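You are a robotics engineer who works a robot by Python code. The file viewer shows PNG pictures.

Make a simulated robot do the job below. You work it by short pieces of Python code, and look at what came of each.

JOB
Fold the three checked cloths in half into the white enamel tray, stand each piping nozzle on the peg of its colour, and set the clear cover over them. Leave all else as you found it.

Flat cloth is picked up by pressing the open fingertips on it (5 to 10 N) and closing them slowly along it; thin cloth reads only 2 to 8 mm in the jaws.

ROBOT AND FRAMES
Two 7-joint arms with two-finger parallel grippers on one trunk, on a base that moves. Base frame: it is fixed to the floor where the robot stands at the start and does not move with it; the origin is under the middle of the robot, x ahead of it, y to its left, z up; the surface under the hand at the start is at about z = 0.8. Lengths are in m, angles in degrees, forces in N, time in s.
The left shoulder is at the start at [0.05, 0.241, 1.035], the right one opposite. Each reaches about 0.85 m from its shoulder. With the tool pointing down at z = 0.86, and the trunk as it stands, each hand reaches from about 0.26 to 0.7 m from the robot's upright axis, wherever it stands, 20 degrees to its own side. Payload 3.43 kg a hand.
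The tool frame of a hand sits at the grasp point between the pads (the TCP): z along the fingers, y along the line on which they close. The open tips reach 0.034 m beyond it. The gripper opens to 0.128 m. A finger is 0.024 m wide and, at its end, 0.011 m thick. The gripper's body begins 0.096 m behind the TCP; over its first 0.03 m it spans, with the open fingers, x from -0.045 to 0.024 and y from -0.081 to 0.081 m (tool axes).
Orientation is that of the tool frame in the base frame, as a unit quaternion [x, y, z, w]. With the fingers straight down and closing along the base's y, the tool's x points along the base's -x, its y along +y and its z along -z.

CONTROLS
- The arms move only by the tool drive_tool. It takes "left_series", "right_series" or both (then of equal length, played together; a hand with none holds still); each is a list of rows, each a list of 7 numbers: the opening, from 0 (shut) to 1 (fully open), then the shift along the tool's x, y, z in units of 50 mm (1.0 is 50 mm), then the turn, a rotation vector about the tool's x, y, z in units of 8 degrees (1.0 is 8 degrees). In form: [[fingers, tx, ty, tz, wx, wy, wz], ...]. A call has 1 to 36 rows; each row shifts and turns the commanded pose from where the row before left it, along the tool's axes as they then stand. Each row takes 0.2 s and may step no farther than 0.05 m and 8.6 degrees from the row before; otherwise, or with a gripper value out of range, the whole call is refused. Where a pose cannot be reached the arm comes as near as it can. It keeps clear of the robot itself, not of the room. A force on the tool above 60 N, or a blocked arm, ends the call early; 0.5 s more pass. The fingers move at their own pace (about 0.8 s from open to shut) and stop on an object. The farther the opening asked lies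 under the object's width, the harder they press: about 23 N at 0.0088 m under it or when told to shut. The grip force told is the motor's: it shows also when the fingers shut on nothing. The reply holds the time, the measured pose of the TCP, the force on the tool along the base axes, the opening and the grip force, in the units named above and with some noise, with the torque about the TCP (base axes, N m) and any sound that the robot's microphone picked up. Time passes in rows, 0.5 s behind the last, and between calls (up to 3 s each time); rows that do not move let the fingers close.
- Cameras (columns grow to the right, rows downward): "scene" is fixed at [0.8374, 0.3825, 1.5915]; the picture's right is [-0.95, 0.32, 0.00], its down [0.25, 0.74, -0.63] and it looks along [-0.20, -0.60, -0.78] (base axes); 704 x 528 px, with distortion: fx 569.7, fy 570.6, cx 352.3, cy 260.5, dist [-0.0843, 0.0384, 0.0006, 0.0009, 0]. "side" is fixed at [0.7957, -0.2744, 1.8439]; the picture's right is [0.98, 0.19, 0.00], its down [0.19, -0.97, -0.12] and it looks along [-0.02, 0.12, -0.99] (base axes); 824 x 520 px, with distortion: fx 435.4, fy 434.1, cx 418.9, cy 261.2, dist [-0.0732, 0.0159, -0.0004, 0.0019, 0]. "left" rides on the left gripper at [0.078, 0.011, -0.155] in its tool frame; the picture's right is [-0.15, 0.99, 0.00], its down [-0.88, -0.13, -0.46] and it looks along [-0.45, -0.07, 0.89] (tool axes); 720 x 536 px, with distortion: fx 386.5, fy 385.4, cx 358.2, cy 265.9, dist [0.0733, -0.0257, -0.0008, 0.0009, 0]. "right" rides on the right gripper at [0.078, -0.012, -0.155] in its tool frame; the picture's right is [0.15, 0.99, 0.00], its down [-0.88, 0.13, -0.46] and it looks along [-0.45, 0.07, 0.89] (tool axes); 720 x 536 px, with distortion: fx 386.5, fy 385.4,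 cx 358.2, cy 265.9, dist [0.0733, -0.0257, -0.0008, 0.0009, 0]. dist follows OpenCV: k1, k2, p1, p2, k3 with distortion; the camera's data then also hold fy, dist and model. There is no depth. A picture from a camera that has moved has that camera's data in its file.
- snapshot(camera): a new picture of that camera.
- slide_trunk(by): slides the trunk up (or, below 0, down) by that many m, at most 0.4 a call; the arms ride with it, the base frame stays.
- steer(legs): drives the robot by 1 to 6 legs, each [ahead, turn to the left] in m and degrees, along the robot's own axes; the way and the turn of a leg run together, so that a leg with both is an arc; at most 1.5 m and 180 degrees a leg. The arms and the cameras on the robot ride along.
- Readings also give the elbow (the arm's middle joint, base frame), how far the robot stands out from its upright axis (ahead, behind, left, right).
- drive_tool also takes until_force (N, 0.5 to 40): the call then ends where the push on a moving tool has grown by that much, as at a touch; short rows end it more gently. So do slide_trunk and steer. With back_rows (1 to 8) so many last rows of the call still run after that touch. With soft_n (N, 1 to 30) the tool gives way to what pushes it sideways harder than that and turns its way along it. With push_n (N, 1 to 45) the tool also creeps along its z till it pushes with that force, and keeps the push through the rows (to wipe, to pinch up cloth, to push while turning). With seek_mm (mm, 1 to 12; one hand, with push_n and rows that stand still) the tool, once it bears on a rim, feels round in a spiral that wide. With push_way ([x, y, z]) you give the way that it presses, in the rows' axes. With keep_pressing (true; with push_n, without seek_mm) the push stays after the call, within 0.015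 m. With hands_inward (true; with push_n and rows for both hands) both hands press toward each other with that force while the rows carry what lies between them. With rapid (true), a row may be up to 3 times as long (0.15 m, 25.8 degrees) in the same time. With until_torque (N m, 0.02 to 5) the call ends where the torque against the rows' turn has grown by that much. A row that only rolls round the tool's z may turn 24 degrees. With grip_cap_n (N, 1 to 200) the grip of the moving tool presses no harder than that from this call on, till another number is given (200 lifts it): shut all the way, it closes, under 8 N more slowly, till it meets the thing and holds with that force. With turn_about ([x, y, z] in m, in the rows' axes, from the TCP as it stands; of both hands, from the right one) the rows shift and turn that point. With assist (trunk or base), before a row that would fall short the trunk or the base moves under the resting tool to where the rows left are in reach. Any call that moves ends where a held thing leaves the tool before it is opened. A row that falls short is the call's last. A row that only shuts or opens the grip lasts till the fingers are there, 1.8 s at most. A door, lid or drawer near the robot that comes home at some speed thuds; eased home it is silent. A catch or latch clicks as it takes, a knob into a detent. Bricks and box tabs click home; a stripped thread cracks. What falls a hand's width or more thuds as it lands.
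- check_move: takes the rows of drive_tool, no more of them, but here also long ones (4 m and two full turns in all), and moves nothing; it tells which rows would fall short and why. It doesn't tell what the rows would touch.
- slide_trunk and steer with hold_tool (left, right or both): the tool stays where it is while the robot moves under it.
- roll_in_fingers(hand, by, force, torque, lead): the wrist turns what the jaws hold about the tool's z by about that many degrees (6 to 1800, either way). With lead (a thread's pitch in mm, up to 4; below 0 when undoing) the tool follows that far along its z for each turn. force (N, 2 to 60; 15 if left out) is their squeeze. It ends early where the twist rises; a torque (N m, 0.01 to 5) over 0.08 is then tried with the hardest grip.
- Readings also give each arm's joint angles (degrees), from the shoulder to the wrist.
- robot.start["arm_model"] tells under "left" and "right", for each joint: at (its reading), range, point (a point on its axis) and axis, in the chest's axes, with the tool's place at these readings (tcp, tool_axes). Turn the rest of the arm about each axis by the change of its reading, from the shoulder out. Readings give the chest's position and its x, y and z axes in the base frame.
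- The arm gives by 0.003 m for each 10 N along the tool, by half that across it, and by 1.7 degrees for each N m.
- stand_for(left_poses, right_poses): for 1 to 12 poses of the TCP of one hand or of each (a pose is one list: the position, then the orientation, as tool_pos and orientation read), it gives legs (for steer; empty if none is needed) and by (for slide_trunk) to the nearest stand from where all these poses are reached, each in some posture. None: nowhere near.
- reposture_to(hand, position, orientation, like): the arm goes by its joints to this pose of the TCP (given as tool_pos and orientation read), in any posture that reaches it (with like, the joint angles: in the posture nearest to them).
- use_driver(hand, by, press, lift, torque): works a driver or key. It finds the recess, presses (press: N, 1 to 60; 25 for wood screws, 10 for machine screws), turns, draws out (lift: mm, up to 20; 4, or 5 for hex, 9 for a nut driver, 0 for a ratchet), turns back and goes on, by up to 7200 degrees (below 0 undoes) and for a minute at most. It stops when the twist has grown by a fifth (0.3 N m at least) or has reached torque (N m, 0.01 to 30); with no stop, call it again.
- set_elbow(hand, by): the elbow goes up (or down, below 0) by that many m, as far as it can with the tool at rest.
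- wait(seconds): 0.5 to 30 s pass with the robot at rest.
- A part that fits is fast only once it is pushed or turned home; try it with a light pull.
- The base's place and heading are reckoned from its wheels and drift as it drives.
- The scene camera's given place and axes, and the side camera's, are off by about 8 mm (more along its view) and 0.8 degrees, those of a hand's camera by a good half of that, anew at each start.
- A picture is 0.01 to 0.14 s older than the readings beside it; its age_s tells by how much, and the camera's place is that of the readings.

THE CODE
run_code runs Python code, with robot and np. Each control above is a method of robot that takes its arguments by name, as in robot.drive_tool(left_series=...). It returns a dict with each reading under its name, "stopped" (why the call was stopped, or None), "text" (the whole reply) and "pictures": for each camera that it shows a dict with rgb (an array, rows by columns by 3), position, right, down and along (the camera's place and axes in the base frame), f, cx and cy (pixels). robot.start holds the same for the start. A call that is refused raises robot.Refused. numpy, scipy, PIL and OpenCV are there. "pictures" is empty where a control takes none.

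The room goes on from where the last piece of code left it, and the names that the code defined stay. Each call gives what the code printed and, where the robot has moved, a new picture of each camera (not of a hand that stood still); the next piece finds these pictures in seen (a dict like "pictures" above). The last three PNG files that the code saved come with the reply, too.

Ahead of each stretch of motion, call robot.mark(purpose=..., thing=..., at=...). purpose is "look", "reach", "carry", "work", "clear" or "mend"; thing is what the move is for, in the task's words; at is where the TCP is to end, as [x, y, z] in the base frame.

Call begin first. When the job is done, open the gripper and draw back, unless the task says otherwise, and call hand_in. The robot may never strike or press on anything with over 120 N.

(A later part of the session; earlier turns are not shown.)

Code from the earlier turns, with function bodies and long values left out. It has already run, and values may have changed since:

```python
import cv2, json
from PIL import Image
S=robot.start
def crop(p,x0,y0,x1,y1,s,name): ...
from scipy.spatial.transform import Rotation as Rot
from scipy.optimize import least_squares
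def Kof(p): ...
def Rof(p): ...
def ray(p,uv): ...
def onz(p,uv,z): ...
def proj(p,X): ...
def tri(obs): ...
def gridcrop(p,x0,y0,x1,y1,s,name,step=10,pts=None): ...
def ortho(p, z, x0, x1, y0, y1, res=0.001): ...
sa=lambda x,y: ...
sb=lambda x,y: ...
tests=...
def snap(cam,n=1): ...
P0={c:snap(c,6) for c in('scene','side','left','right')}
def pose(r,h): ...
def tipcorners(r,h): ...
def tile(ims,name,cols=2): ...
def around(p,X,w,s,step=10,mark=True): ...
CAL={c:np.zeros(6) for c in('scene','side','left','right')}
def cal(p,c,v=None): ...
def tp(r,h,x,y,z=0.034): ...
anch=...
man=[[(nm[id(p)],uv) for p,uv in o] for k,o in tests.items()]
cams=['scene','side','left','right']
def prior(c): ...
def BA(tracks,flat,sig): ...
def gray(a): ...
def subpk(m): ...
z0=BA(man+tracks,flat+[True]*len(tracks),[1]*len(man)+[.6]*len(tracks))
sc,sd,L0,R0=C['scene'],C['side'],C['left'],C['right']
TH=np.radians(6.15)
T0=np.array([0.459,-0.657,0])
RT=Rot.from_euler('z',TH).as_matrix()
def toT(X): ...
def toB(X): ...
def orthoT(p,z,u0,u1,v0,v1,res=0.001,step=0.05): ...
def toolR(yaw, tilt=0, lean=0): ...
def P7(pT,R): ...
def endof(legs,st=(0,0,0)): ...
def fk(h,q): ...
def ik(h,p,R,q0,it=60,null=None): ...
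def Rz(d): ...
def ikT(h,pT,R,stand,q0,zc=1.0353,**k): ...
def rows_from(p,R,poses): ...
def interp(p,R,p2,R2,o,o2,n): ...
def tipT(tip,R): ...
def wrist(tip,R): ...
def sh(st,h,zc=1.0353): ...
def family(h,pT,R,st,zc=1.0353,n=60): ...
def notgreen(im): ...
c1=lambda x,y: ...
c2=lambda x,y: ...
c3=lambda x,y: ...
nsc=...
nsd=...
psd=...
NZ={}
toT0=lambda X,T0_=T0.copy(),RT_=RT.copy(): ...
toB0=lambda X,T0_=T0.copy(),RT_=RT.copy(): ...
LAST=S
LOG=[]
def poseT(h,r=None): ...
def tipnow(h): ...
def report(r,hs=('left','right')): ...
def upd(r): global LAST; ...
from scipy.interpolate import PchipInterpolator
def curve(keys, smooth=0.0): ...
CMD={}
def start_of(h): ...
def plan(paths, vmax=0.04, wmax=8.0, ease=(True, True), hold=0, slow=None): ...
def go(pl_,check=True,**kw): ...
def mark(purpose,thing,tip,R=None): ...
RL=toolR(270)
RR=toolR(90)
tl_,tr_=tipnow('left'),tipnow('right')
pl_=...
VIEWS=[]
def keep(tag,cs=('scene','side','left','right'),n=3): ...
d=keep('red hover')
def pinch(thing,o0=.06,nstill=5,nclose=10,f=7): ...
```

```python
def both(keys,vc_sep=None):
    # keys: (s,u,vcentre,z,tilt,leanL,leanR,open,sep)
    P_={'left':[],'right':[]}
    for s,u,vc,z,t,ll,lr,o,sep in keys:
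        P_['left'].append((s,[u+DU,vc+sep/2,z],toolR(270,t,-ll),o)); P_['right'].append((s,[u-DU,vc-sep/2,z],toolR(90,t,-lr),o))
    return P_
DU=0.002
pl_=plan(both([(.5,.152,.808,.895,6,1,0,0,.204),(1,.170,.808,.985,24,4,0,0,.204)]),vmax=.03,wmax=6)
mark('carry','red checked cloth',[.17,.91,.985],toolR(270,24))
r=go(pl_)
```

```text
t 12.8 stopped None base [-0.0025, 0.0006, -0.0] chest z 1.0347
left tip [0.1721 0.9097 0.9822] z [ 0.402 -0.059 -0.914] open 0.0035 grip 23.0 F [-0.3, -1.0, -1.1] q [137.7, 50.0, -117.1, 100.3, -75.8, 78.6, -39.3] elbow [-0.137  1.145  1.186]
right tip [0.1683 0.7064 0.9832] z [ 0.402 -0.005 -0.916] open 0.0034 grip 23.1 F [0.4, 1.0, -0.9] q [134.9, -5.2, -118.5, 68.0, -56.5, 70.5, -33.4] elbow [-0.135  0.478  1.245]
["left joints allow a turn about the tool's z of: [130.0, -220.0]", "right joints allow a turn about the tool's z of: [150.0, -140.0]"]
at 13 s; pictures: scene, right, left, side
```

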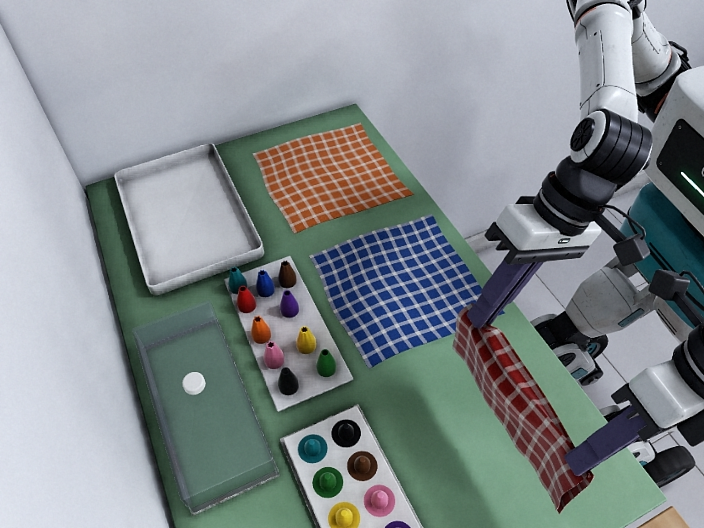

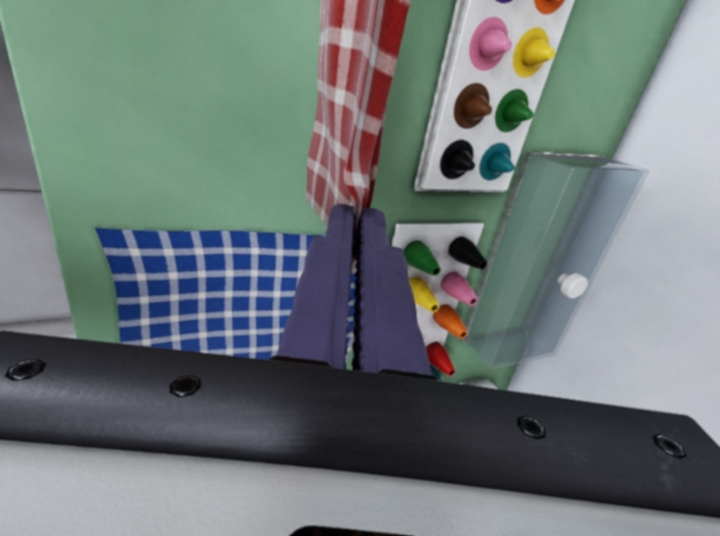

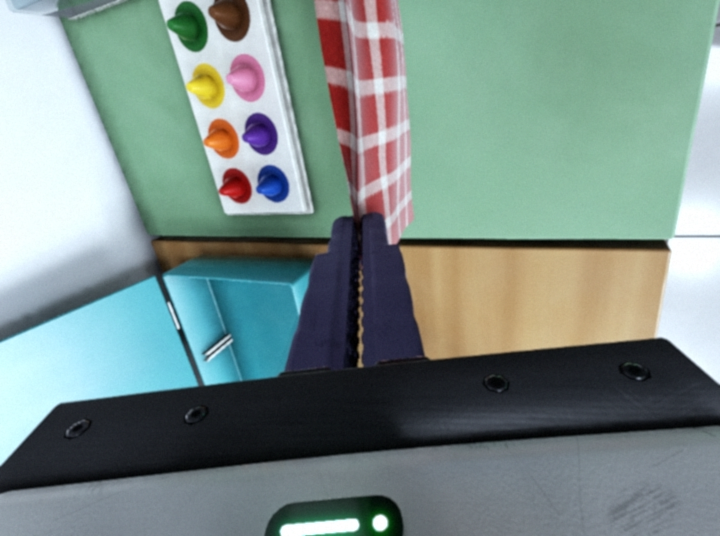

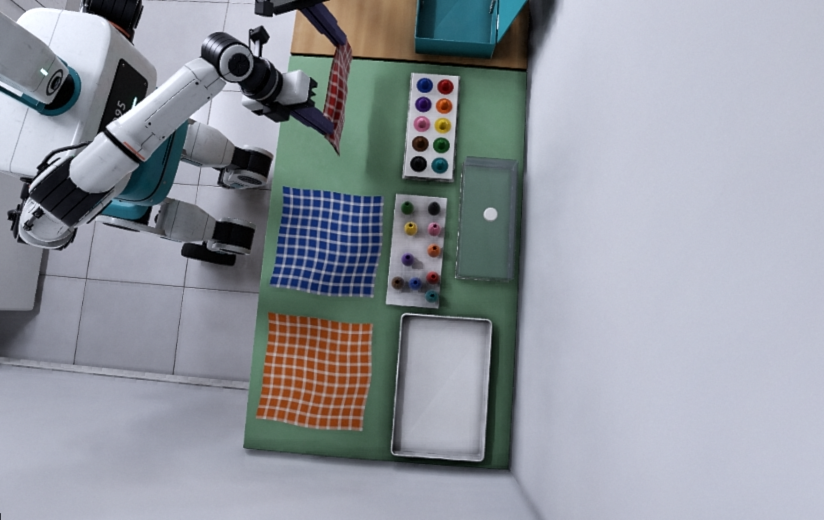

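```python
d=keep('red lifted')
for h in('left','right'):
    p,R=poseT(h); CMD[h]=(p+R[:,2]*.034,R,0.)
def standT(r=None):
    x,y,hd=(r or LAST)['robot x, y, heading']; t=toT([x,y,0]); return np.array([t[0],t[1],hd-np.degrees(TH)])
def simseq(h,seq,st,q0,zc=1.035,j3=None):
    q=np.array(q0,float); out=[]
    null=None if j3 is None else (lambda q:np.radians(np.array([0,0,j3-q[2],0,0,0,0]))*.8)
    for tip,R,o in seq:
        q,e,er,pts=ikT(h,tipT(tip,R),R,st,q,zc,null=null,it=25 if null else 60); out.append(np.r_[q,e,er,pts[3],pts[5]])
    return np.array(out)
np.set_printoptions(precision=3)
for st in[(-.265,.53,-15),(-.26,.55,-15),(-.265,.55,-18)]:
    print('stand',st)
    for h,yaw,v,ln in(('left',270,.292,18),('right',90,.088,10)):
        seq=[([.40,v+.15,.985],toolR(yaw,40,-ln/2),0),([.46,v,.96],toolR(yaw,52,-ln),0),([.49,v,.905],toolR(yaw,57,-ln),0),([.45,v,.85],toolR(yaw,50,-ln),0),([.39,v,.815],toolR(yaw,40,-ln),0),([.35,v,.87],toolR(yaw,35,-ln),0)]
        print(h);print(simseq(h,seq,st,LAST[h+'_joint angles'],j3=-118))
np.set_printoptions(precision=4)
```

```text
stand (-0.265, 0.53, -15)
left
[[ 127.79    16.447 -118.      80.657  -88.534   61.736  -13.923    0.       0.       0.1      0.755    1.213    0.229    0.484    1.189]
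 [ 113.001   -4.095 -118.      53.394 -101.051   47.305  -12.586    0.       0.       0.113    0.637    1.147    0.258    0.375    1.118]
 [ 103.692   -4.652 -118.      50.107 -117.26    42.951   -5.342    0.       0.       0.125    0.631    1.099    0.275    0.375    1.045]
 [ 102.206   -2.934 -118.      57.557 -116.127   45.242   -0.768    0.       0.       0.13     0.639    1.091    0.253    0.375    1.015]
 [ 103.937   -1.462 -118.      65.939 -107.646   47.867    1.166    0.       0.       0.131    0.647    1.1      0.225    0.375    1.012]
 [ 114.188   -0.929 -117.997   71.146  -92.584   50.871   -2.18     0.       0.       0.116    0.654    1.153    0.203    0.375    1.08 ]]
right
[[ 122.657   17.538 -118.001   67.214  -81.      55.933  -53.446    0.       0.      -0.049    0.143    1.189    0.227    0.261    1.191]
 [ 111.7     25.464 -118.      56.04   -92.209   39.756  -60.94     0.       0.      -0.048    0.101    1.133    0.25     0.135    1.124]
 [ 103.136   23.067 -118.      51.755 -102.92    29.633  -52.085    0.       0.      -0.03     0.108    1.092    0.267    0.135    1.05 ]
 [ 102.051   27.772 -118.      60.809 -106.144   34.296  -49.491    0.       0.      -0.044    0.088    1.085    0.246    0.135    1.021]
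 [ 103.746   33.254 -118.      70.835 -103.077   43.325  -52.122    0.       0.      -0.065    0.066    1.09     0.219    0.135    1.019]
 [ 112.785   36.891 -118.      77.033  -94.773   53.53   -57.467    0.       0.      -0.09     0.055    1.126    0.198    0.135    1.088]]
stand (-0.26, 0.55, -15)
left
[[ 127.578   13.046 -118.      78.324  -87.547   61.915  -13.045    0.       0.       0.104    0.757    1.214    0.229    0.484    1.189]
 [ 111.994   -8.121 -118.      48.349  -99.304   47.831  -14.118    0.       0.       0.111    0.637    1.14     0.258    0.375    1.118]
 [ 102.598   -8.781 -118.      44.792 -115.154   43.118   -7.356    0.       0.       0.122    0.63     1.092    0.275    0.375    1.045]
 [ 101.329   -6.843 -118.      52.855 -114.265   45.488   -2.236    0.       0.       0.128    0.639    1.086    0.253    0.375    1.015]
 [ 103.246   -5.245 -118.      61.654 -105.939   48.216    0.151    0.       0.       0.13     0.648    1.096    0.225    0.375    1.012]
 [ 113.592   -4.677 -117.997   67.015  -90.994   51.322   -2.894    0.       0.       0.116    0.655    1.149    0.203    0.375    1.08 ]]
right
[[ 122.798   20.415 -118.001   68.529  -81.252   55.715  -55.063    0.       0.      -0.052    0.15     1.188    0.227    0.261    1.191]
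 [ 111.614   27.424 -118.      55.587  -90.409   39.12   -64.3      0.       0.      -0.049    0.112    1.131    0.25     0.135    1.124]
 [ 103.058   25.006 -118.      51.341 -100.208   28.596  -56.038    0.       0.      -0.03     0.12     1.091    0.267    0.135    1.05 ]
 [ 101.979   29.789 -118.      60.37  -104.038   33.222  -53.052    0.       0.      -0.046    0.099    1.084    0.246    0.135    1.021]
 [ 103.683   35.374 -118.      70.348 -101.679   42.453  -55.353    0.       0.      -0.068    0.078    1.088    0.219    0.135    1.019]
 [ 112.723   39.081 -118.      76.498  -94.004   53.061  -60.483    0.       0.      -0.093    0.068    1.124    0.198    0.135    1.088]]
stand (-0.265, 0.55, -18)
left
[[ 127.722   17.384 -118.      80.972  -89.65    63.445  -11.792    0.       0.       0.113    0.761    1.212    0.229    0.484    1.189]
 [ 112.611   -3.176 -118.      52.802 -102.102   48.818  -11.374    0.       0.       0.121    0.642    1.145    0.258    0.375    1.118]
 [ 103.445   -3.62  -118.      49.655 -117.899   44.45    -4.346    0.       0.       0.133    0.635    1.098    0.275    0.375    1.045]
 [ 101.945   -2.005 -118.      56.963 -116.566   46.649    0.257    0.       0.       0.138    0.643    1.09     0.253    0.375    1.015]
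 [ 103.619   -0.661 -118.      65.172 -108.071   49.157    2.352    0.       0.       0.139    0.65     1.099    0.225    0.375    1.012]
 [ 113.689   -0.234 -117.998   70.243  -93.33    52.257   -0.823    0.       0.       0.125    0.657    1.151    0.203    0.375    1.08 ]]
right
[[ 121.197   14.381 -118.001   61.887  -77.484   54.792  -59.072    0.       0.      -0.058    0.166    1.185    0.227    0.261    1.191]
 [ 109.484   20.056 -118.      46.978  -83.777   38.391  -70.547    0.       0.      -0.05     0.132    1.125    0.25     0.135    1.124]
 [ 100.896   17.144 -118.      41.577  -90.299   27.693  -65.608    0.       0.      -0.032    0.142    1.083    0.267    0.135    1.05 ]
 [ 100.373   22.677 -118.      52.532  -97.216   32.042  -59.439    0.       0.      -0.048    0.117    1.079    0.246    0.135    1.021]
 [ 102.411   28.727 -118.      63.843  -97.125   41.275  -59.436    0.       0.      -0.071    0.093    1.086    0.219    0.135    1.019]
 [ 111.318   32.639 -118.      70.618  -90.443   51.67   -63.476    0.       0.      -0.096    0.081    1.125    0.198    0.135    1.088]]
at 13 s; pictures: none, as the robot has not moved
```

```python
mark('carry','red checked cloth',[.33,.63,.983],toolR(270,24))
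r=upd(robot.steer(legs=[[0,-45.0],[0.197,0],[0,33.2]])); CMD.clear(); report(r); print(standT(),r['stands out'])
for h in('left','right'):
    p,R=poseT(h); CMD[h]=(p+R[:,2]*.034,R,0.)
```

```text
t 18.8 stopped None base [0.1492, -0.1428, -12.2] chest z 1.0347
left tip [0.3326 0.6299 0.982 ] z [ 0.382 -0.145 -0.913] open 0.0035 grip 23.0 F [-2.0, -1.1, -0.9] q [137.6, 50.3, -116.9, 100.6, -76.0, 78.6, -39.0] elbow [0.08  0.926 1.185]
right tip [0.2878 0.432  0.9824] z [ 0.397 -0.089 -0.913] open 0.0034 grip 22.8 F [0.6, -0.1, -0.4] q [134.9, -5.1, -118.4, 68.4, -56.8, 70.1, -33.1] elbow [-0.056  0.272  1.245]
[ -0.2529   0.5444 -18.35  ] [0.56, 0.28, 0.54, 0.3]
at 19 s; pictures: scene, right, left, side
```

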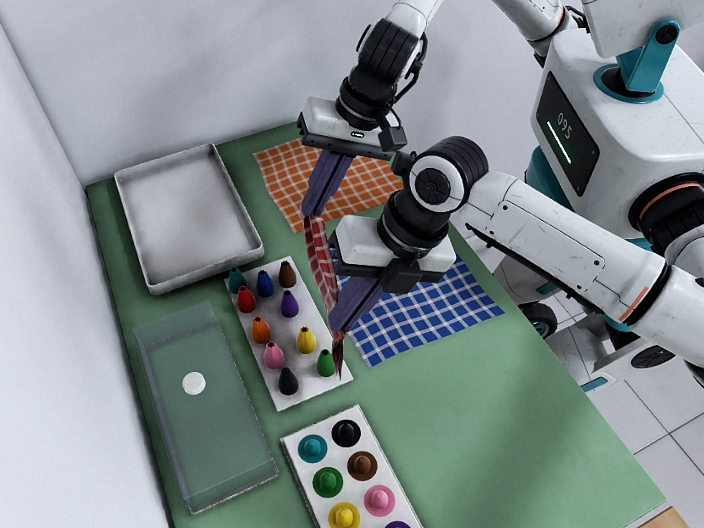

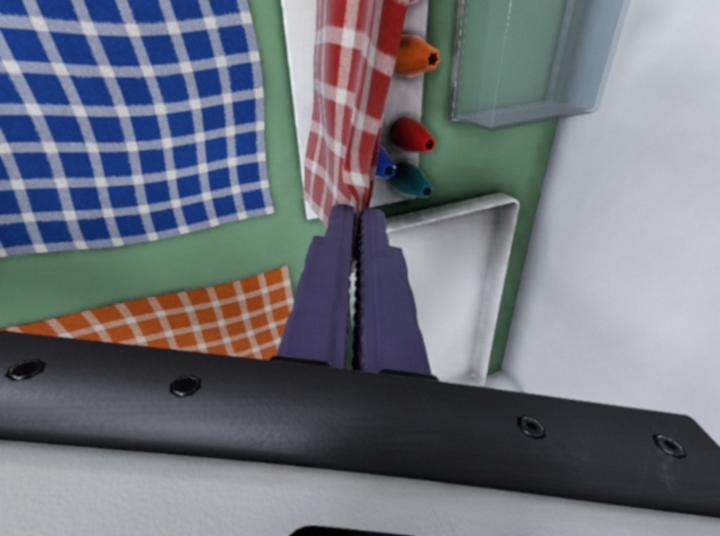

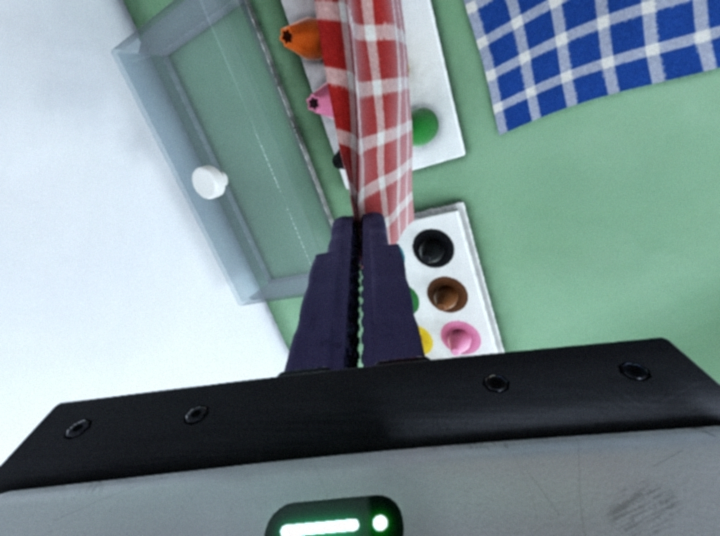

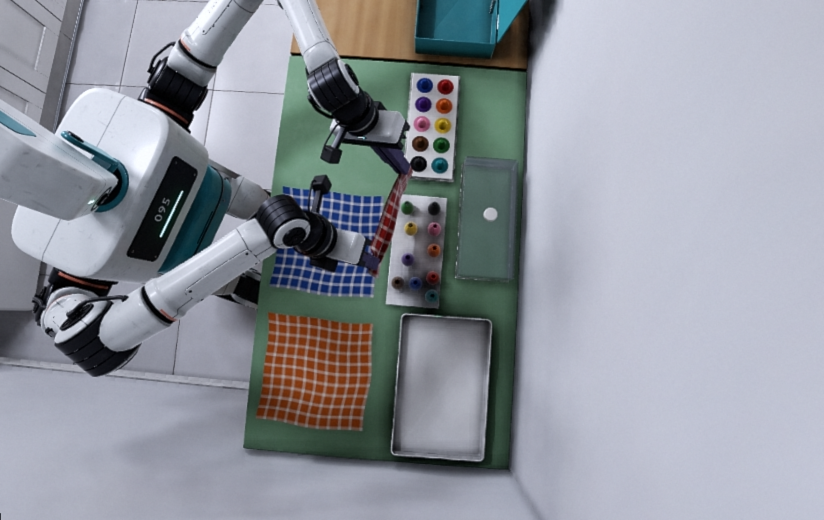

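```python
d=keep('at B')
T00,RT00=T0.copy(),RT.copy()
def moved(p,b):
    # apply base correction b=(dx,dy,dth) about point (0.5,-0.1) : reported frame -> true world
    R=Rz(np.degrees(b[2])); c=np.array([.5,-.1,0]); q=dict(p); q['position']=R@(p['position']-c)+c+[b[0],b[1],0]
    for k in('right','down','along'): q[k]=R@np.array(p[k])
    return q
BASE={0:np.zeros(3),1:np.zeros(3)}
VW={('start',c):(c,P0[c],0) for c in cams}
for tag,dd,rd in VIEWS:
    for c in('left','right'): VW[(tag,c)]=(c,dd[c],1 if tag=='at B' else 0)
def camof(k):
    c,p,b=VW[k]; q=cal(p,c); return q if c in('scene','side') else moved(q,BASE[b])
def orthoW(p,z,u0,u1,v0,v1,res=0.001):
    us=np.arange(u1,u0,-res); vs=np.arange(v1,v0,-res)
    V,U=np.meshgrid(vs,us); pts=toB0(np.stack([U.ravel(),V.ravel(),np.full(U.size,z)],1))
    uv=proj(p,pts).reshape(U.shape+(2,)).astype(np.float32)
    c=(pts-p['position'])@Rof(p); bad=((c[:,2]<0.01)|(np.hypot(c[:,0],c[:,1])>1.5*c[:,2])).reshape(U.shape); uv[bad]=-100
    return cv2.remap(p['rgb'],uv[...,0],uv[...,1],cv2.INTER_CUBIC)
ims=[orthoW(camof(k),z0,0,.62,0,1.0,.001) for k in[('start','side'),('at B','right'),('at B','left')]]
tile([ims[1]//2+ims[0]//2,ims[2]//2+ims[0]//2],'a.png',1)
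```

```text
at 20 s; pictures: a.png
```

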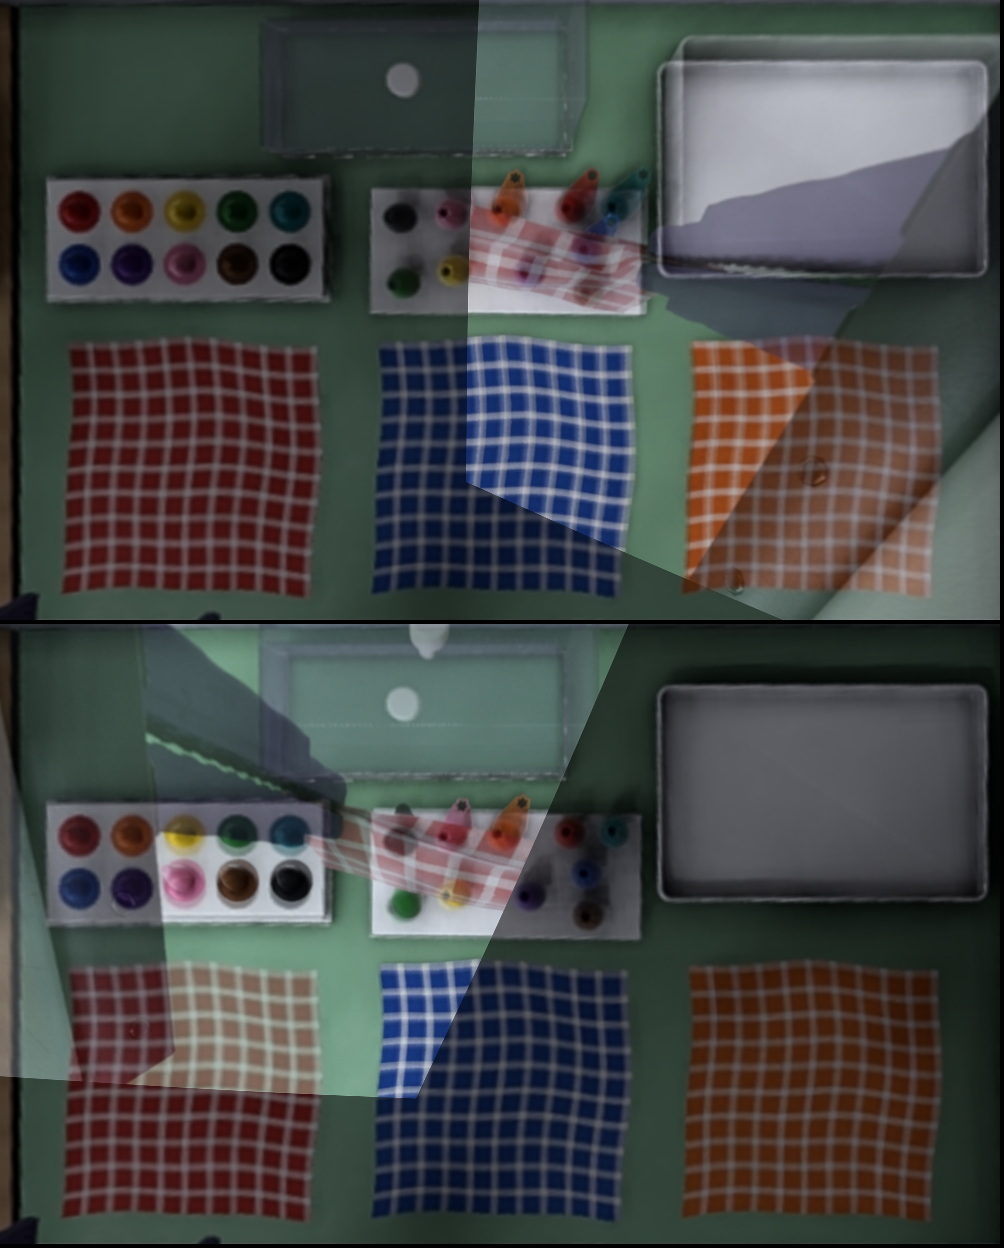

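```python
from scipy.sparse import lil_matrix
ZC=0.8015
def match_views(keys,regions,zc):
    Os={k:orthoW(camof(k),zc,0,.32,0,1.0,.001) for k in keys}
    Gs={k:cv2.GaussianBlur(gray(Os[k]),(0,0),1.2) for k in keys}
    ref=('start','side'); tr=[]
    for name,vc in regions:
        for u in np.arange(.04,.275,.038):
            for v in np.arange(vc-.114,vc+.12,.038):
                r_=int(round((.32-u)/.001)); c_=int(round((1-v)/.001)); T=Gs[ref][r_-16:r_+17,c_-16:c_+17]
                t=[(ref,proj(camof(ref),toB0([.32-r_*.001,1-c_*.001,zc])))]
                for k in keys:
                    if k==ref or name in SKIP.get(k[0],()): continue
                    if Os[k][r_-21:r_+22,c_-21:c_+22].max(2).min()==0: continue
                    m=subpk(cv2.matchTemplate(Gs[k][r_-22:r_+23,c_-22:c_+23],T,cv2.TM_CCOEFF_NORMED))
                    if m and m[2]>.87: t.append((k,proj(camof(k),toB0([.32-(r_+m[1]-6)*.001,1-(c_+m[0]-6)*.001,zc]))))
                if len(t)>1: tr.append(t)
    return tr
SKIP={'red lifted':('red',),'at B':('red',)}
TR=match_views(list(VW),[('red',.81),('blue',.5),('orange',.19)],ZC)
from collections import Counter
print(Counter(k for t in TR for k,_ in t))
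FREE={}
for k in nsc: FREE['tip '+k]=[(('start','scene'),c1(*nsc[k])),(('start','side'),c2(*nsd[k]))]
for k,t in zip(tests,man):
    if k in('knob','tray nl','tray fl'): FREE[k]=[(('start',c),uv) for c,uv in t]
ANCH=[(('start',c),X,uv,s) for c,X,uv,s in anch]
VERR={}
def BA2(verbose=True):
    global ZC
    bs=[b for b in BASE if b!=0]; hv=[k for k in VW if VW[k][0] in('left','right')]
    trs=TR+list(FREE.values()); nf=len(TR)
    RAY=[[Rof(VW[k][1]).T@ray(VW[k][1],uv)[1] for k,uv in t] for t in trs]
    X0=[tri([(camof(k),uv) for k,uv in t])[0] for t in trs]
    ks=list(VW); ki={k:i for i,k in enumerate(ks)}
    oi=np.array([ki[k] for t in trs for k,_ in t]); ti=np.array([j for j,t in enumerate(trs) for _ in t]); dd=np.array([d for rs in RAY for d in rs])
    # weight: pixel noise + 0.3 mm floor
    dist=np.array([np.linalg.norm(VW[k][1]['position']-X0[j]) for j,t in enumerate(trs) for k,_ in t]); ff=np.array([VW[k][1]['f'] for t in trs for k,_ in t])
    wt=1/np.hypot(dist/ff*np.where(ti<nf,.5,.6),.0003)
    n0=25+3*len(bs)
    def res(x,pts=False):
        cv_={c:x[6*i:6*i+6] for i,c in enumerate(cams)}; z=x[24]; B={0:np.zeros(3)}; B.update({b:x[25+3*i:28+3*i] for i,b in enumerate(bs)})
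        out=[np.concatenate([cv_[c]/prior(c) for c in cams]),[(z-.8018)/.0007],x[25:n0]/.03,x[n0:]/np.tile([.0006]*3+[.002]*3,len(hv))]
        Cs={}
        for k in ks:
            c,p,b=VW[k]; v=cv_[c]
            if k in hv: j=hv.index(k); Cs[k]=moved(cal(p,c,v+x[n0+6*j:n0+6*j+6]),B[b])
            else: Cs[k]=cal(p,c,v)
        for k,X,uv,s in ANCH:
            c,p,b=VW[k]; out.append((proj(cal(p,c,cv_[c]),X)-uv)/s)
        Rs=np.array([Rof(Cs[k]) for k in ks]); Os=np.array([Cs[k]['position'] for k in ks])
        D=np.einsum('nij,nj->ni',Rs[oi],dd); M=(np.eye(3)-D[:,:,None]*D[:,None,:]); Mw=M*(wt**2)[:,None,None]
        A=np.zeros((len(trs),3,3)); b=np.zeros((len(trs),3)); np.add.at(A,ti,Mw); np.add.at(b,ti,np.einsum('nij,nj->ni',Mw,Os[oi]))
        A[:nf,2,2]+=1e9; b[:nf,2]+=1e9*z
        X=np.linalg.solve(A,b[...,None])[...,0]
        e=np.einsum('nij,nj->ni',M,X[ti]-Os[oi])*wt[:,None]
        if pts: return X,e
        out.append(e.ravel()); return np.concatenate(out)
    x0=np.r_[np.concatenate([CAL[c] for c in cams]),ZC,np.concatenate([BASE[b] for b in bs]),np.zeros(6*len(hv))]
    s=least_squares(res,x0,loss='soft_l1',f_scale=2,x_scale=.01,max_nfev=30)
    for i,c in enumerate(cams): CAL[c]=s.x[6*i:6*i+6]; print(c,CAL[c][:3]*1000,np.degrees(CAL[c][3:]))
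    ZC=s.x[24]
    for i,b in enumerate(bs): BASE[b]=s.x[25+3*i:28+3*i]; print('base',b,BASE[b][:2]*1000,np.degrees(BASE[b][2]))
    for j,k in enumerate(hv): VERR[k]=s.x[n0+6*j:n0+6*j+6]
    X,e=res(s.x,True); print('z',ZC,'rms',np.sqrt((e**2).mean()*1.5))
    if verbose:
        for k in hv: print(k,np.round(VERR[k][:3]*1000,1),np.round(np.degrees(VERR[k][3:]),2))
    return {k:toT0(X[nf+i]) for i,k in enumerate(FREE)}
PT=BA2()
for k,v in PT.items(): print(k,v)
def setbase(b):
    global T0,RT,TH
    # table frame in the reported frame
    R=Rz(np.degrees(b[2])); c=np.array([.5,-.1,0]); T0=R.T@(T00-c-np.array([b[0],b[1],0]))+c; RT=R.T@RT00; TH=np.arctan2(RT[1,0],RT[0,0])
    for h in list(CMD):
        p,Rr=poseT(h); CMD[h]=(p+Rr[:,2]*.034,Rr,CMD[h][2])
setbase(BASE[1]); report(LAST); print(standT())
Image.fromarray(orthoW(cal(VIEWS[-1][1]['side'],'side'),.83,.30,.62,-.04,.40,.0004)).save('a.png')
```

```text
Counter({('start', 'side'): 146, ('start', 'scene'): 141, ('start', 'left'): 85, ('start', 'right'): 83, ('at B', 'right'): 27, ('red hover', 'left'): 17, ('red lifted', 'right'): 16, ('red hover', 'right'): 15, ('at B', 'left'): 5})
scene [ 7.1565 -5.1263 -0.4105] [-0.4312  0.2979  0.6119]
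side [0.0998 3.4019 9.6053] [0.0156 0.5572 0.295 ]
left [-0.2187  1.0675 -4.2997] [ 0.1182 -0.3254 -0.0985]
right [1.9143 3.5917 4.9865] [-0.171  -0.2052 -0.3691]
base 1 [-2.4263  2.5346] 0.2020520019064812
z 0.8001217043402721 rms 0.15574010189673307
('start', 'left') [ 0.   0.1 -0.4] [-0.04 -0.02 -0.  ]
('start', 'right') [ 0.2  0.1 -0.2] [-0.04  0.02 -0.04]
('red hover', 'left') [-0.  -0.8 -0.7] [ 0.12 -0.02 -0.02]
('red hover', 'right') [ 0.5 -0.4 -0.2] [ 0.06  0.04 -0.02]
('red lifted', 'left') [ 0.  0. -0.] [-0.  0. -0.]
('red lifted', 'right') [ 0.1 -0.3 -0.1] [0.06 0.02 0.02]
('at B', 'left') [-0.  -0.4 -0.1] [ 0.09  0.   -0.04]
('at B', 'right') [ 0.1 -0.3 -0.4] [0.04 0.01 0.02]
tip teal [0.4109 0.387  0.8519]
tip blue [0.3704 0.4137 0.8523]
tip brown [0.3293 0.4118 0.8529]
tip red [0.4101 0.4304 0.8521]
tip purple [0.3487 0.4695 0.8526]
tip orange [0.4079 0.4958 0.8525]
tip yellow [0.3495 0.5444 0.8521]
tip pink [0.405  0.5472 0.8521]
tip green [0.3373 0.5951 0.8534]
tip black [0.401  0.5978 0.8518]
knob [0.5256 0.5771 0.8865]
tray nl [0.3472 0.3389 0.8313]
tray fl [0.549  0.3396 0.8294]
t 18.8 stopped None base [0.1492, -0.1428, -12.2] chest z 1.0347
left tip [0.3302 0.6335 0.982 ] z [ 0.383 -0.144 -0.913] open 0.0035 grip 23.0 F [-2.0, -1.1, -0.9] q [137.6, 50.3, -116.9, 100.6, -76.0, 78.6, -39.0] elbow [0.076 0.929 1.185]
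right tip [0.2861 0.4354 0.9824] z [ 0.398 -0.088 -0.913] open 0.0034 grip 22.8 F [0.6, -0.1, -0.4] q [134.9, -5.1, -118.4, 68.4, -56.8, 70.1, -33.1] elbow [-0.057  0.274  1.245]
[ -0.2551   0.546  -18.1479]
at 20 s; pictures: a.png
```

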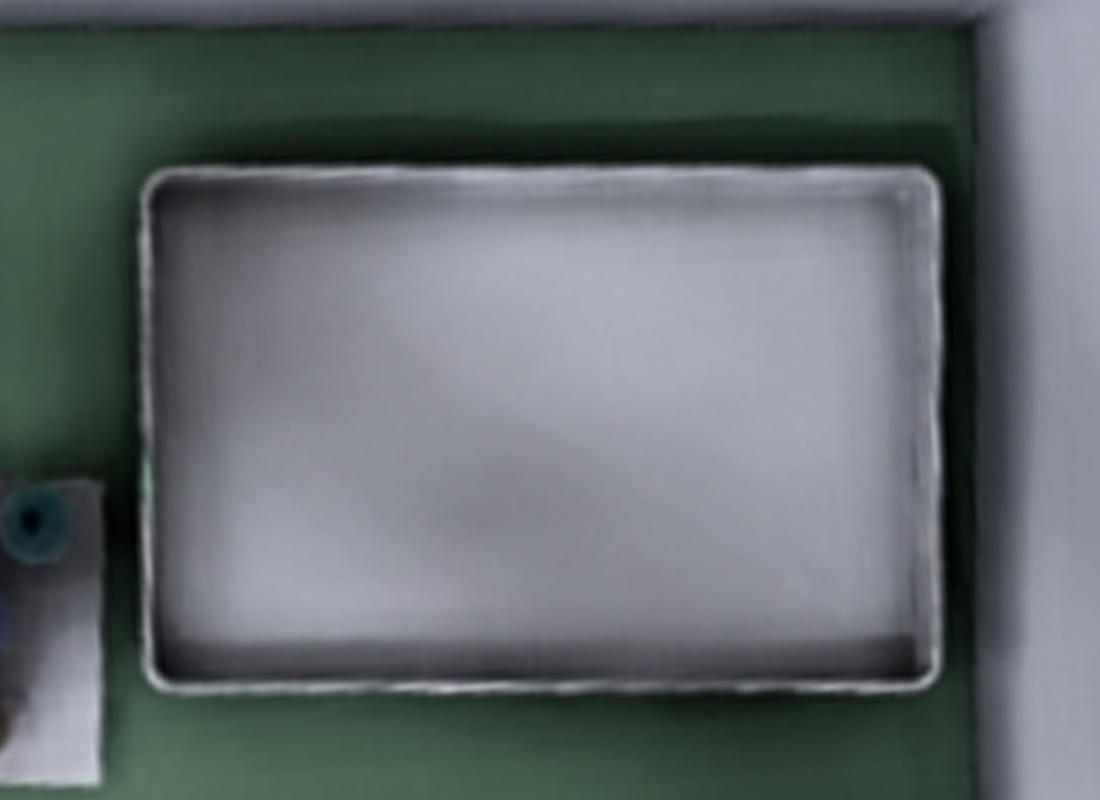

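```python
pl_=plan(both([(.55,.42,.27,.985,46,13,7,0,.2035),(.8,.475,.195,.968,56,17,9,0,.2035),(1,.492,.187,.925,60,18,10,0,.2035)]),vmax=.035,wmax=6)
seq=pl_[2]; print([round(float(np.linalg.norm(a[0]-b[0])),4) for a,b in zip(seq['left'],seq['right'])])
np.set_printoptions(precision=3); print(simseq('right',seq['right'],standT(),LAST['right_joint angles'],j3=-118)[:,7:]); np.set_printoptions(precision=4)
mark('carry','red checked cloth',[.492,.289,.925],toolR(270,60,-18))
r=go(pl_)
```

```text
[0.2026, 0.2023, 0.2023, 0.2023, 0.2025, 0.2027, 0.203, 0.2033, 0.2035, 0.2036, 0.2036, 0.2035, 0.2035, 0.2035]
[[ 0.     0.    -0.057  0.259  1.244  0.181  0.443  1.227]
 [ 0.     0.    -0.058  0.236  1.239  0.185  0.413  1.223]
 [ 0.     0.    -0.059  0.215  1.233  0.189  0.383  1.219]
 [ 0.     0.    -0.061  0.195  1.225  0.194  0.353  1.213]
 [ 0.     0.    -0.063  0.177  1.216  0.199  0.324  1.207]
 [ 0.     0.    -0.065  0.161  1.207  0.204  0.294  1.2  ]
 [ 0.     0.    -0.067  0.147  1.196  0.21   0.265  1.193]
 [ 0.     0.    -0.067  0.136  1.185  0.216  0.236  1.184]
 [ 0.     0.    -0.066  0.127  1.174  0.223  0.208  1.174]
 [ 0.     0.    -0.063  0.121  1.161  0.232  0.181  1.161]
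 [ 0.     0.    -0.058  0.119  1.147  0.241  0.156  1.144]
 [ 0.     0.    -0.049  0.119  1.129  0.251  0.136  1.12 ]
 [ 0.     0.    -0.041  0.12   1.107  0.259  0.132  1.079]
 [ 0.     0.    -0.038  0.119  1.096  0.26   0.132  1.058]]
t 23.7 stopped None base [0.1492, -0.1427, -12.2] chest z 1.0347
left tip [0.4935 0.2891 0.9246] z [ 0.824 -0.308 -0.476] open 0.0035 grip 22.6 F [-0.6, -1.6, 0.5] q [108.8, -4.4, -125.6, 54.0, -116.7, 42.6, 2.7] elbow [0.133 0.63  1.123]
right tip [0.4907 0.0862 0.9248] z [ 0.852 -0.172 -0.494] open 0.0034 grip 23.2 F [-0.3, 3.2, 0.8] q [105.8, 19.7, -124.1, 49.7, -95.8, 23.9, -54.0] elbow [-0.037  0.127  1.105]
["left joints allow a turn about the tool's z of: [180.0, -200.0]", "right joints allow a turn about the tool's z of: [230.0, -110.0]"]
at 24 s; pictures: scene, right, left, side
```

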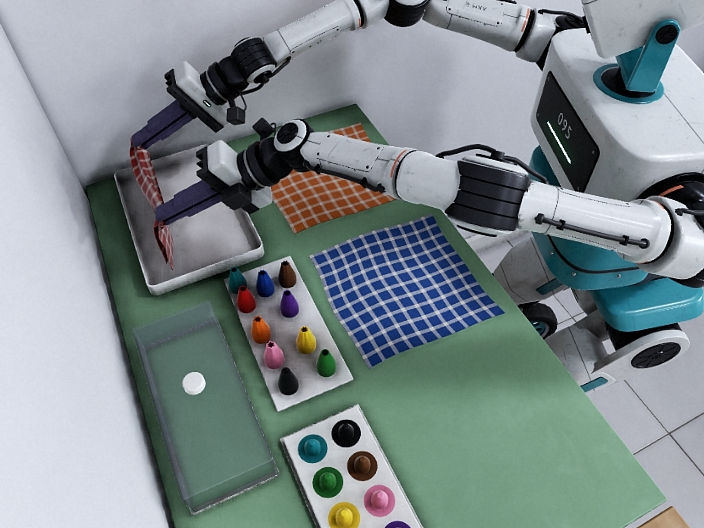

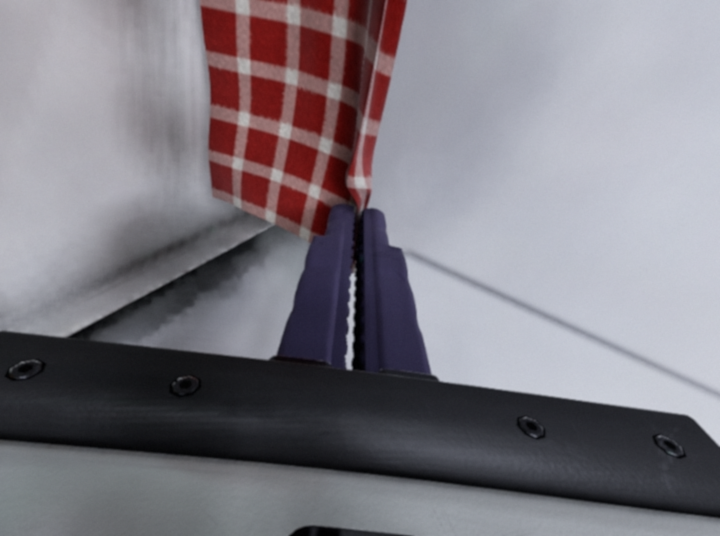

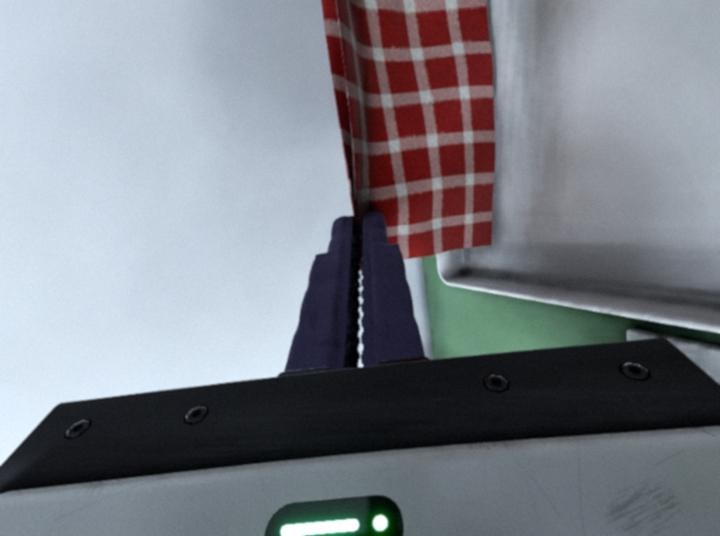

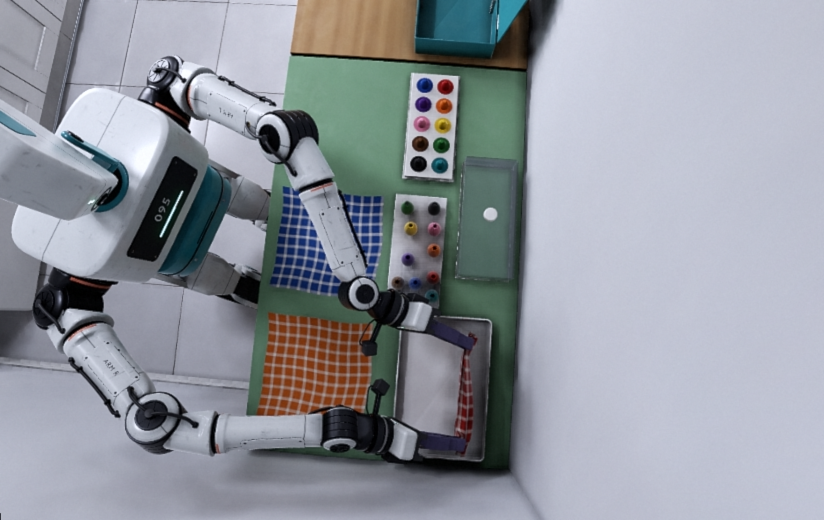

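```python
def hc(d,h): return moved(cal(d[h],h),BASE[max(BASE)])
d=keep('red over tray')
X,e=tri([(hc(d,'left'),(491,245)),(cal(d['scene'],'scene'),(172,270))]); print(toT0(X),e)
tile([gridcrop(d['scene'],105,130,215,290,6,None),gridcrop(d['side'],420,310,500,470,6,None)],'a.png')
```

```text
[0.506  0.3136 0.8177] [array([0.4, 0.2]), array([-0.2, -0.1])]
at 25 s; pictures: a.png
```

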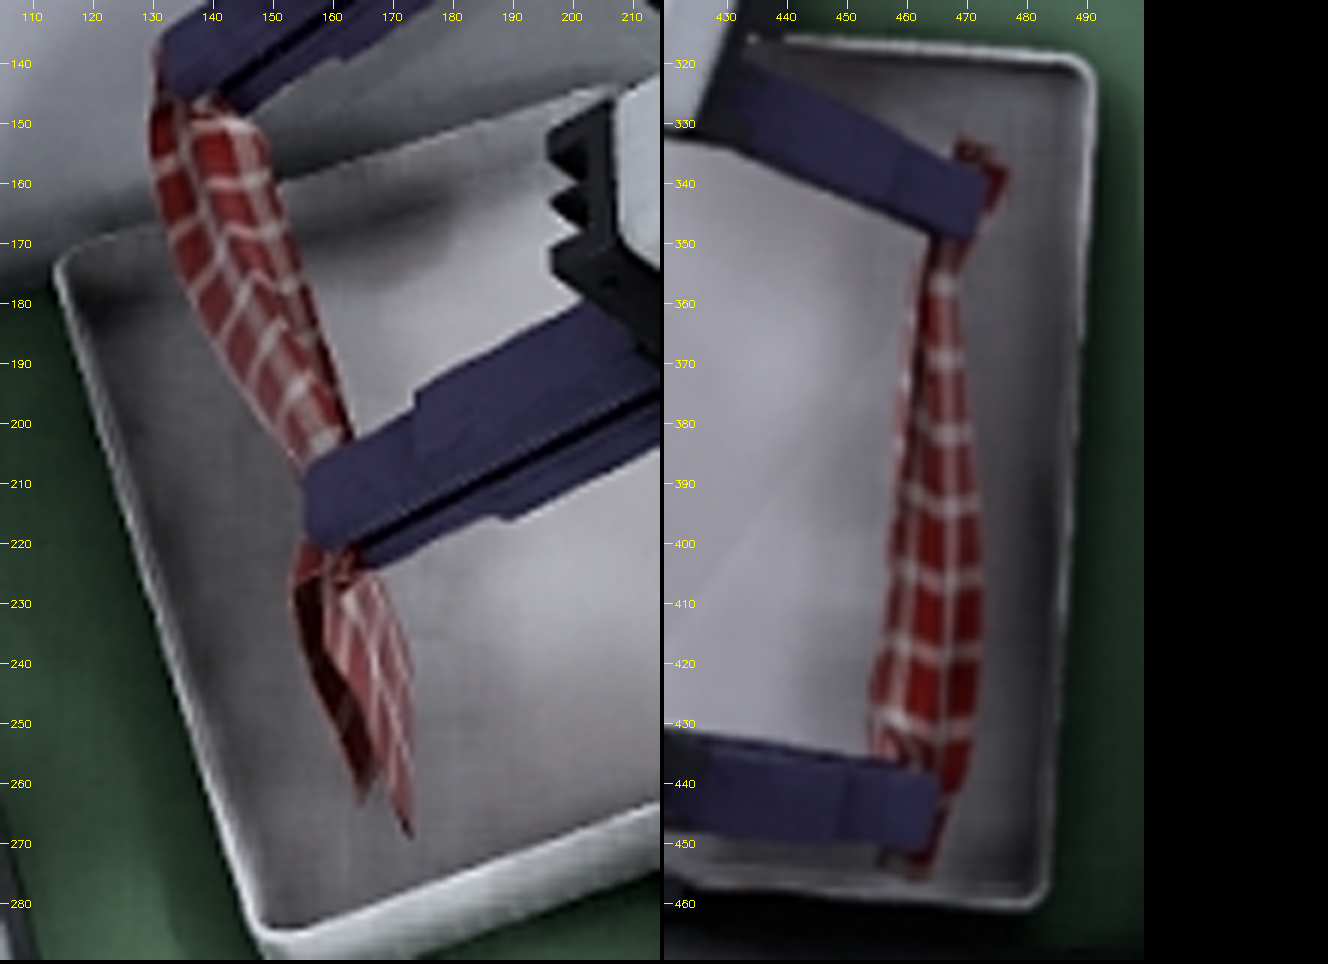

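```python
pl_=plan(both([(.15,.486,.187,.910,59,18,10,0,.2035),(.4,.460,.187,.896,54,17,10,0,.2035),(.68,.429,.187,.866,47,16,10,0,.2035),(1,.400,.187,.823,40,14,10,0,.2035)]),vmax=.018,wmax=5)
seq=pl_[2]; np.set_printoptions(precision=3); print(simseq('right',seq['right'],standT(),LAST['right_joint angles'],j3=-122)[:,7:]); np.set_printoptions(precision=4)
mark('work','red checked cloth',[.400,.289,.823],toolR(270,40,-14))
r=go(pl_)
```

```text
[[ 0.     0.    -0.038  0.121  1.1    0.258  0.132  1.051]
 [ 0.     0.    -0.044  0.114  1.101  0.252  0.132  1.047]
 [ 0.     0.    -0.051  0.107  1.107  0.244  0.132  1.052]
 [ 0.     0.    -0.056  0.102  1.109  0.238  0.132  1.052]
 [ 0.     0.    -0.059  0.099  1.109  0.234  0.132  1.05 ]
 [ 0.     0.    -0.061  0.096  1.107  0.231  0.132  1.045]
 [ 0.     0.    -0.062  0.094  1.105  0.229  0.132  1.039]
 [ 0.     0.    -0.062  0.093  1.101  0.228  0.132  1.032]
 [ 0.     0.    -0.062  0.092  1.099  0.227  0.132  1.027]]
t 27.0 stopped None base [0.1492, -0.1427, -12.2] chest z 1.0343
left tip [0.4016 0.2888 0.8225] z [ 0.623 -0.242 -0.744] open 0.0034 grip 22.5 F [-0.6, -0.8, 0.2] q [103.7, -3.8, -117.2, 60.2, -104.9, 53.8, -1.0] elbow [0.14  0.63  1.098]
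right tip [0.3983 0.0849 0.8239] z [ 0.633 -0.168 -0.755] open 0.0034 grip 22.5 F [0.7, 1.2, 1.2] q [105.6, 27.6, -122.7, 63.8, -92.2, 39.5, -60.3] elbow [-0.062  0.093  1.1  ]
["left joints allow a turn about the tool's z of: [170.0, -180.0]", "right joints allow a turn about the tool's z of: [230.0, -110.0]"]
at 27 s; pictures: scene, right, left, side
```

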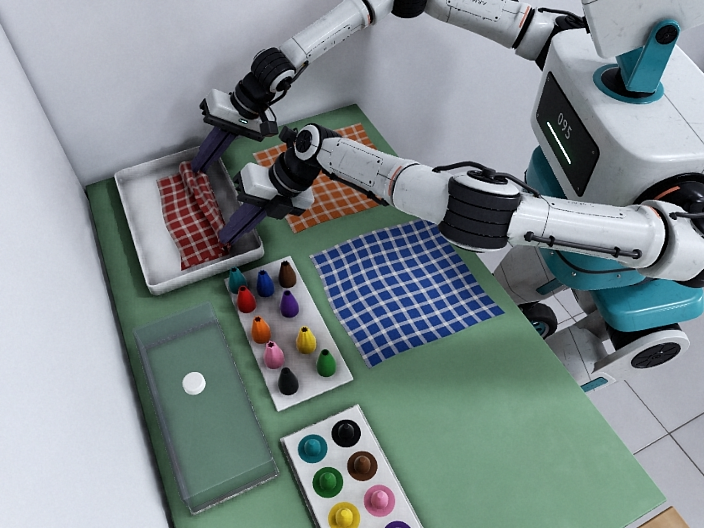

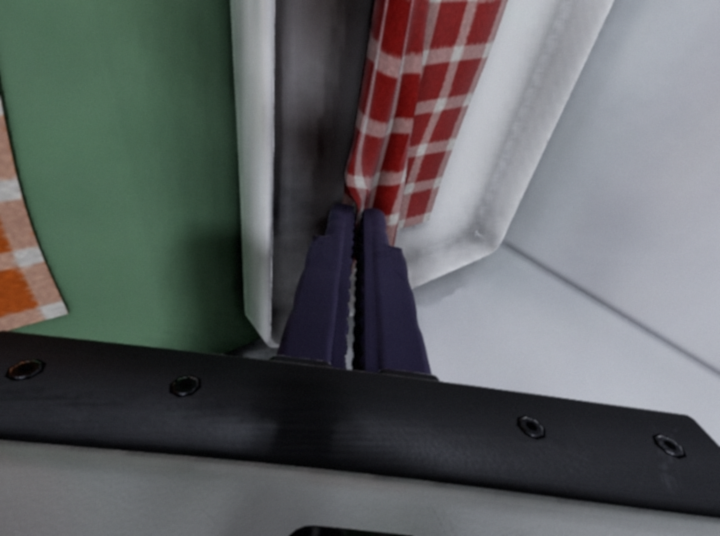

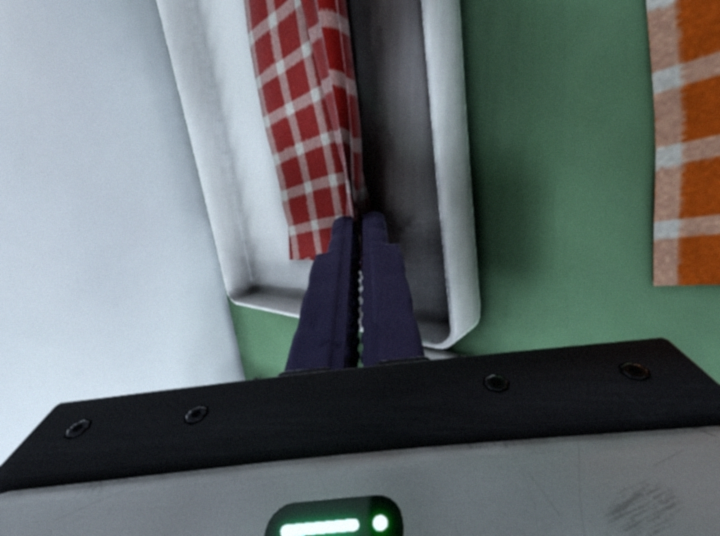

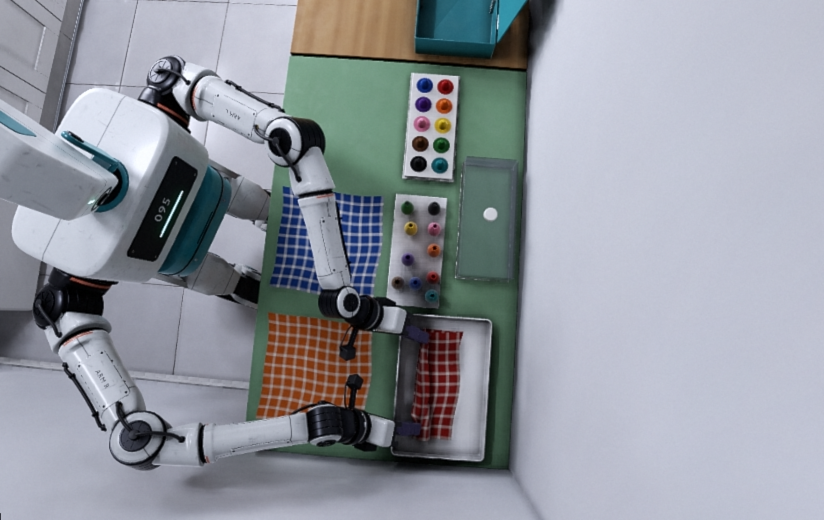

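```python
d=keep('red laid')
def trayview(d,name='a.png',z=.806):
    a=orthoW(cal(d['side'],'side'),z,.32,.58,0,.37,.0004); b=orthoW(cal(d['scene'],'scene'),z,.32,.58,0,.37,.0004)
    for im in(a,b):
        for u in np.arange(.35,.58,.025):
            Y=int(round((.58-u)/.0004)); cv2.line(im,(0,Y),(10,Y),(255,255,0),1); cv2.putText(im,'%.3f'%u,(12,Y+4),0,.4,(255,255,0),1)
    tile([a,b],name,1)
trayview(d)
gridcrop(d['scene'],140,135,260,290,8,'b.png')
```

```text
at 27 s; pictures: a.png, b.png
```

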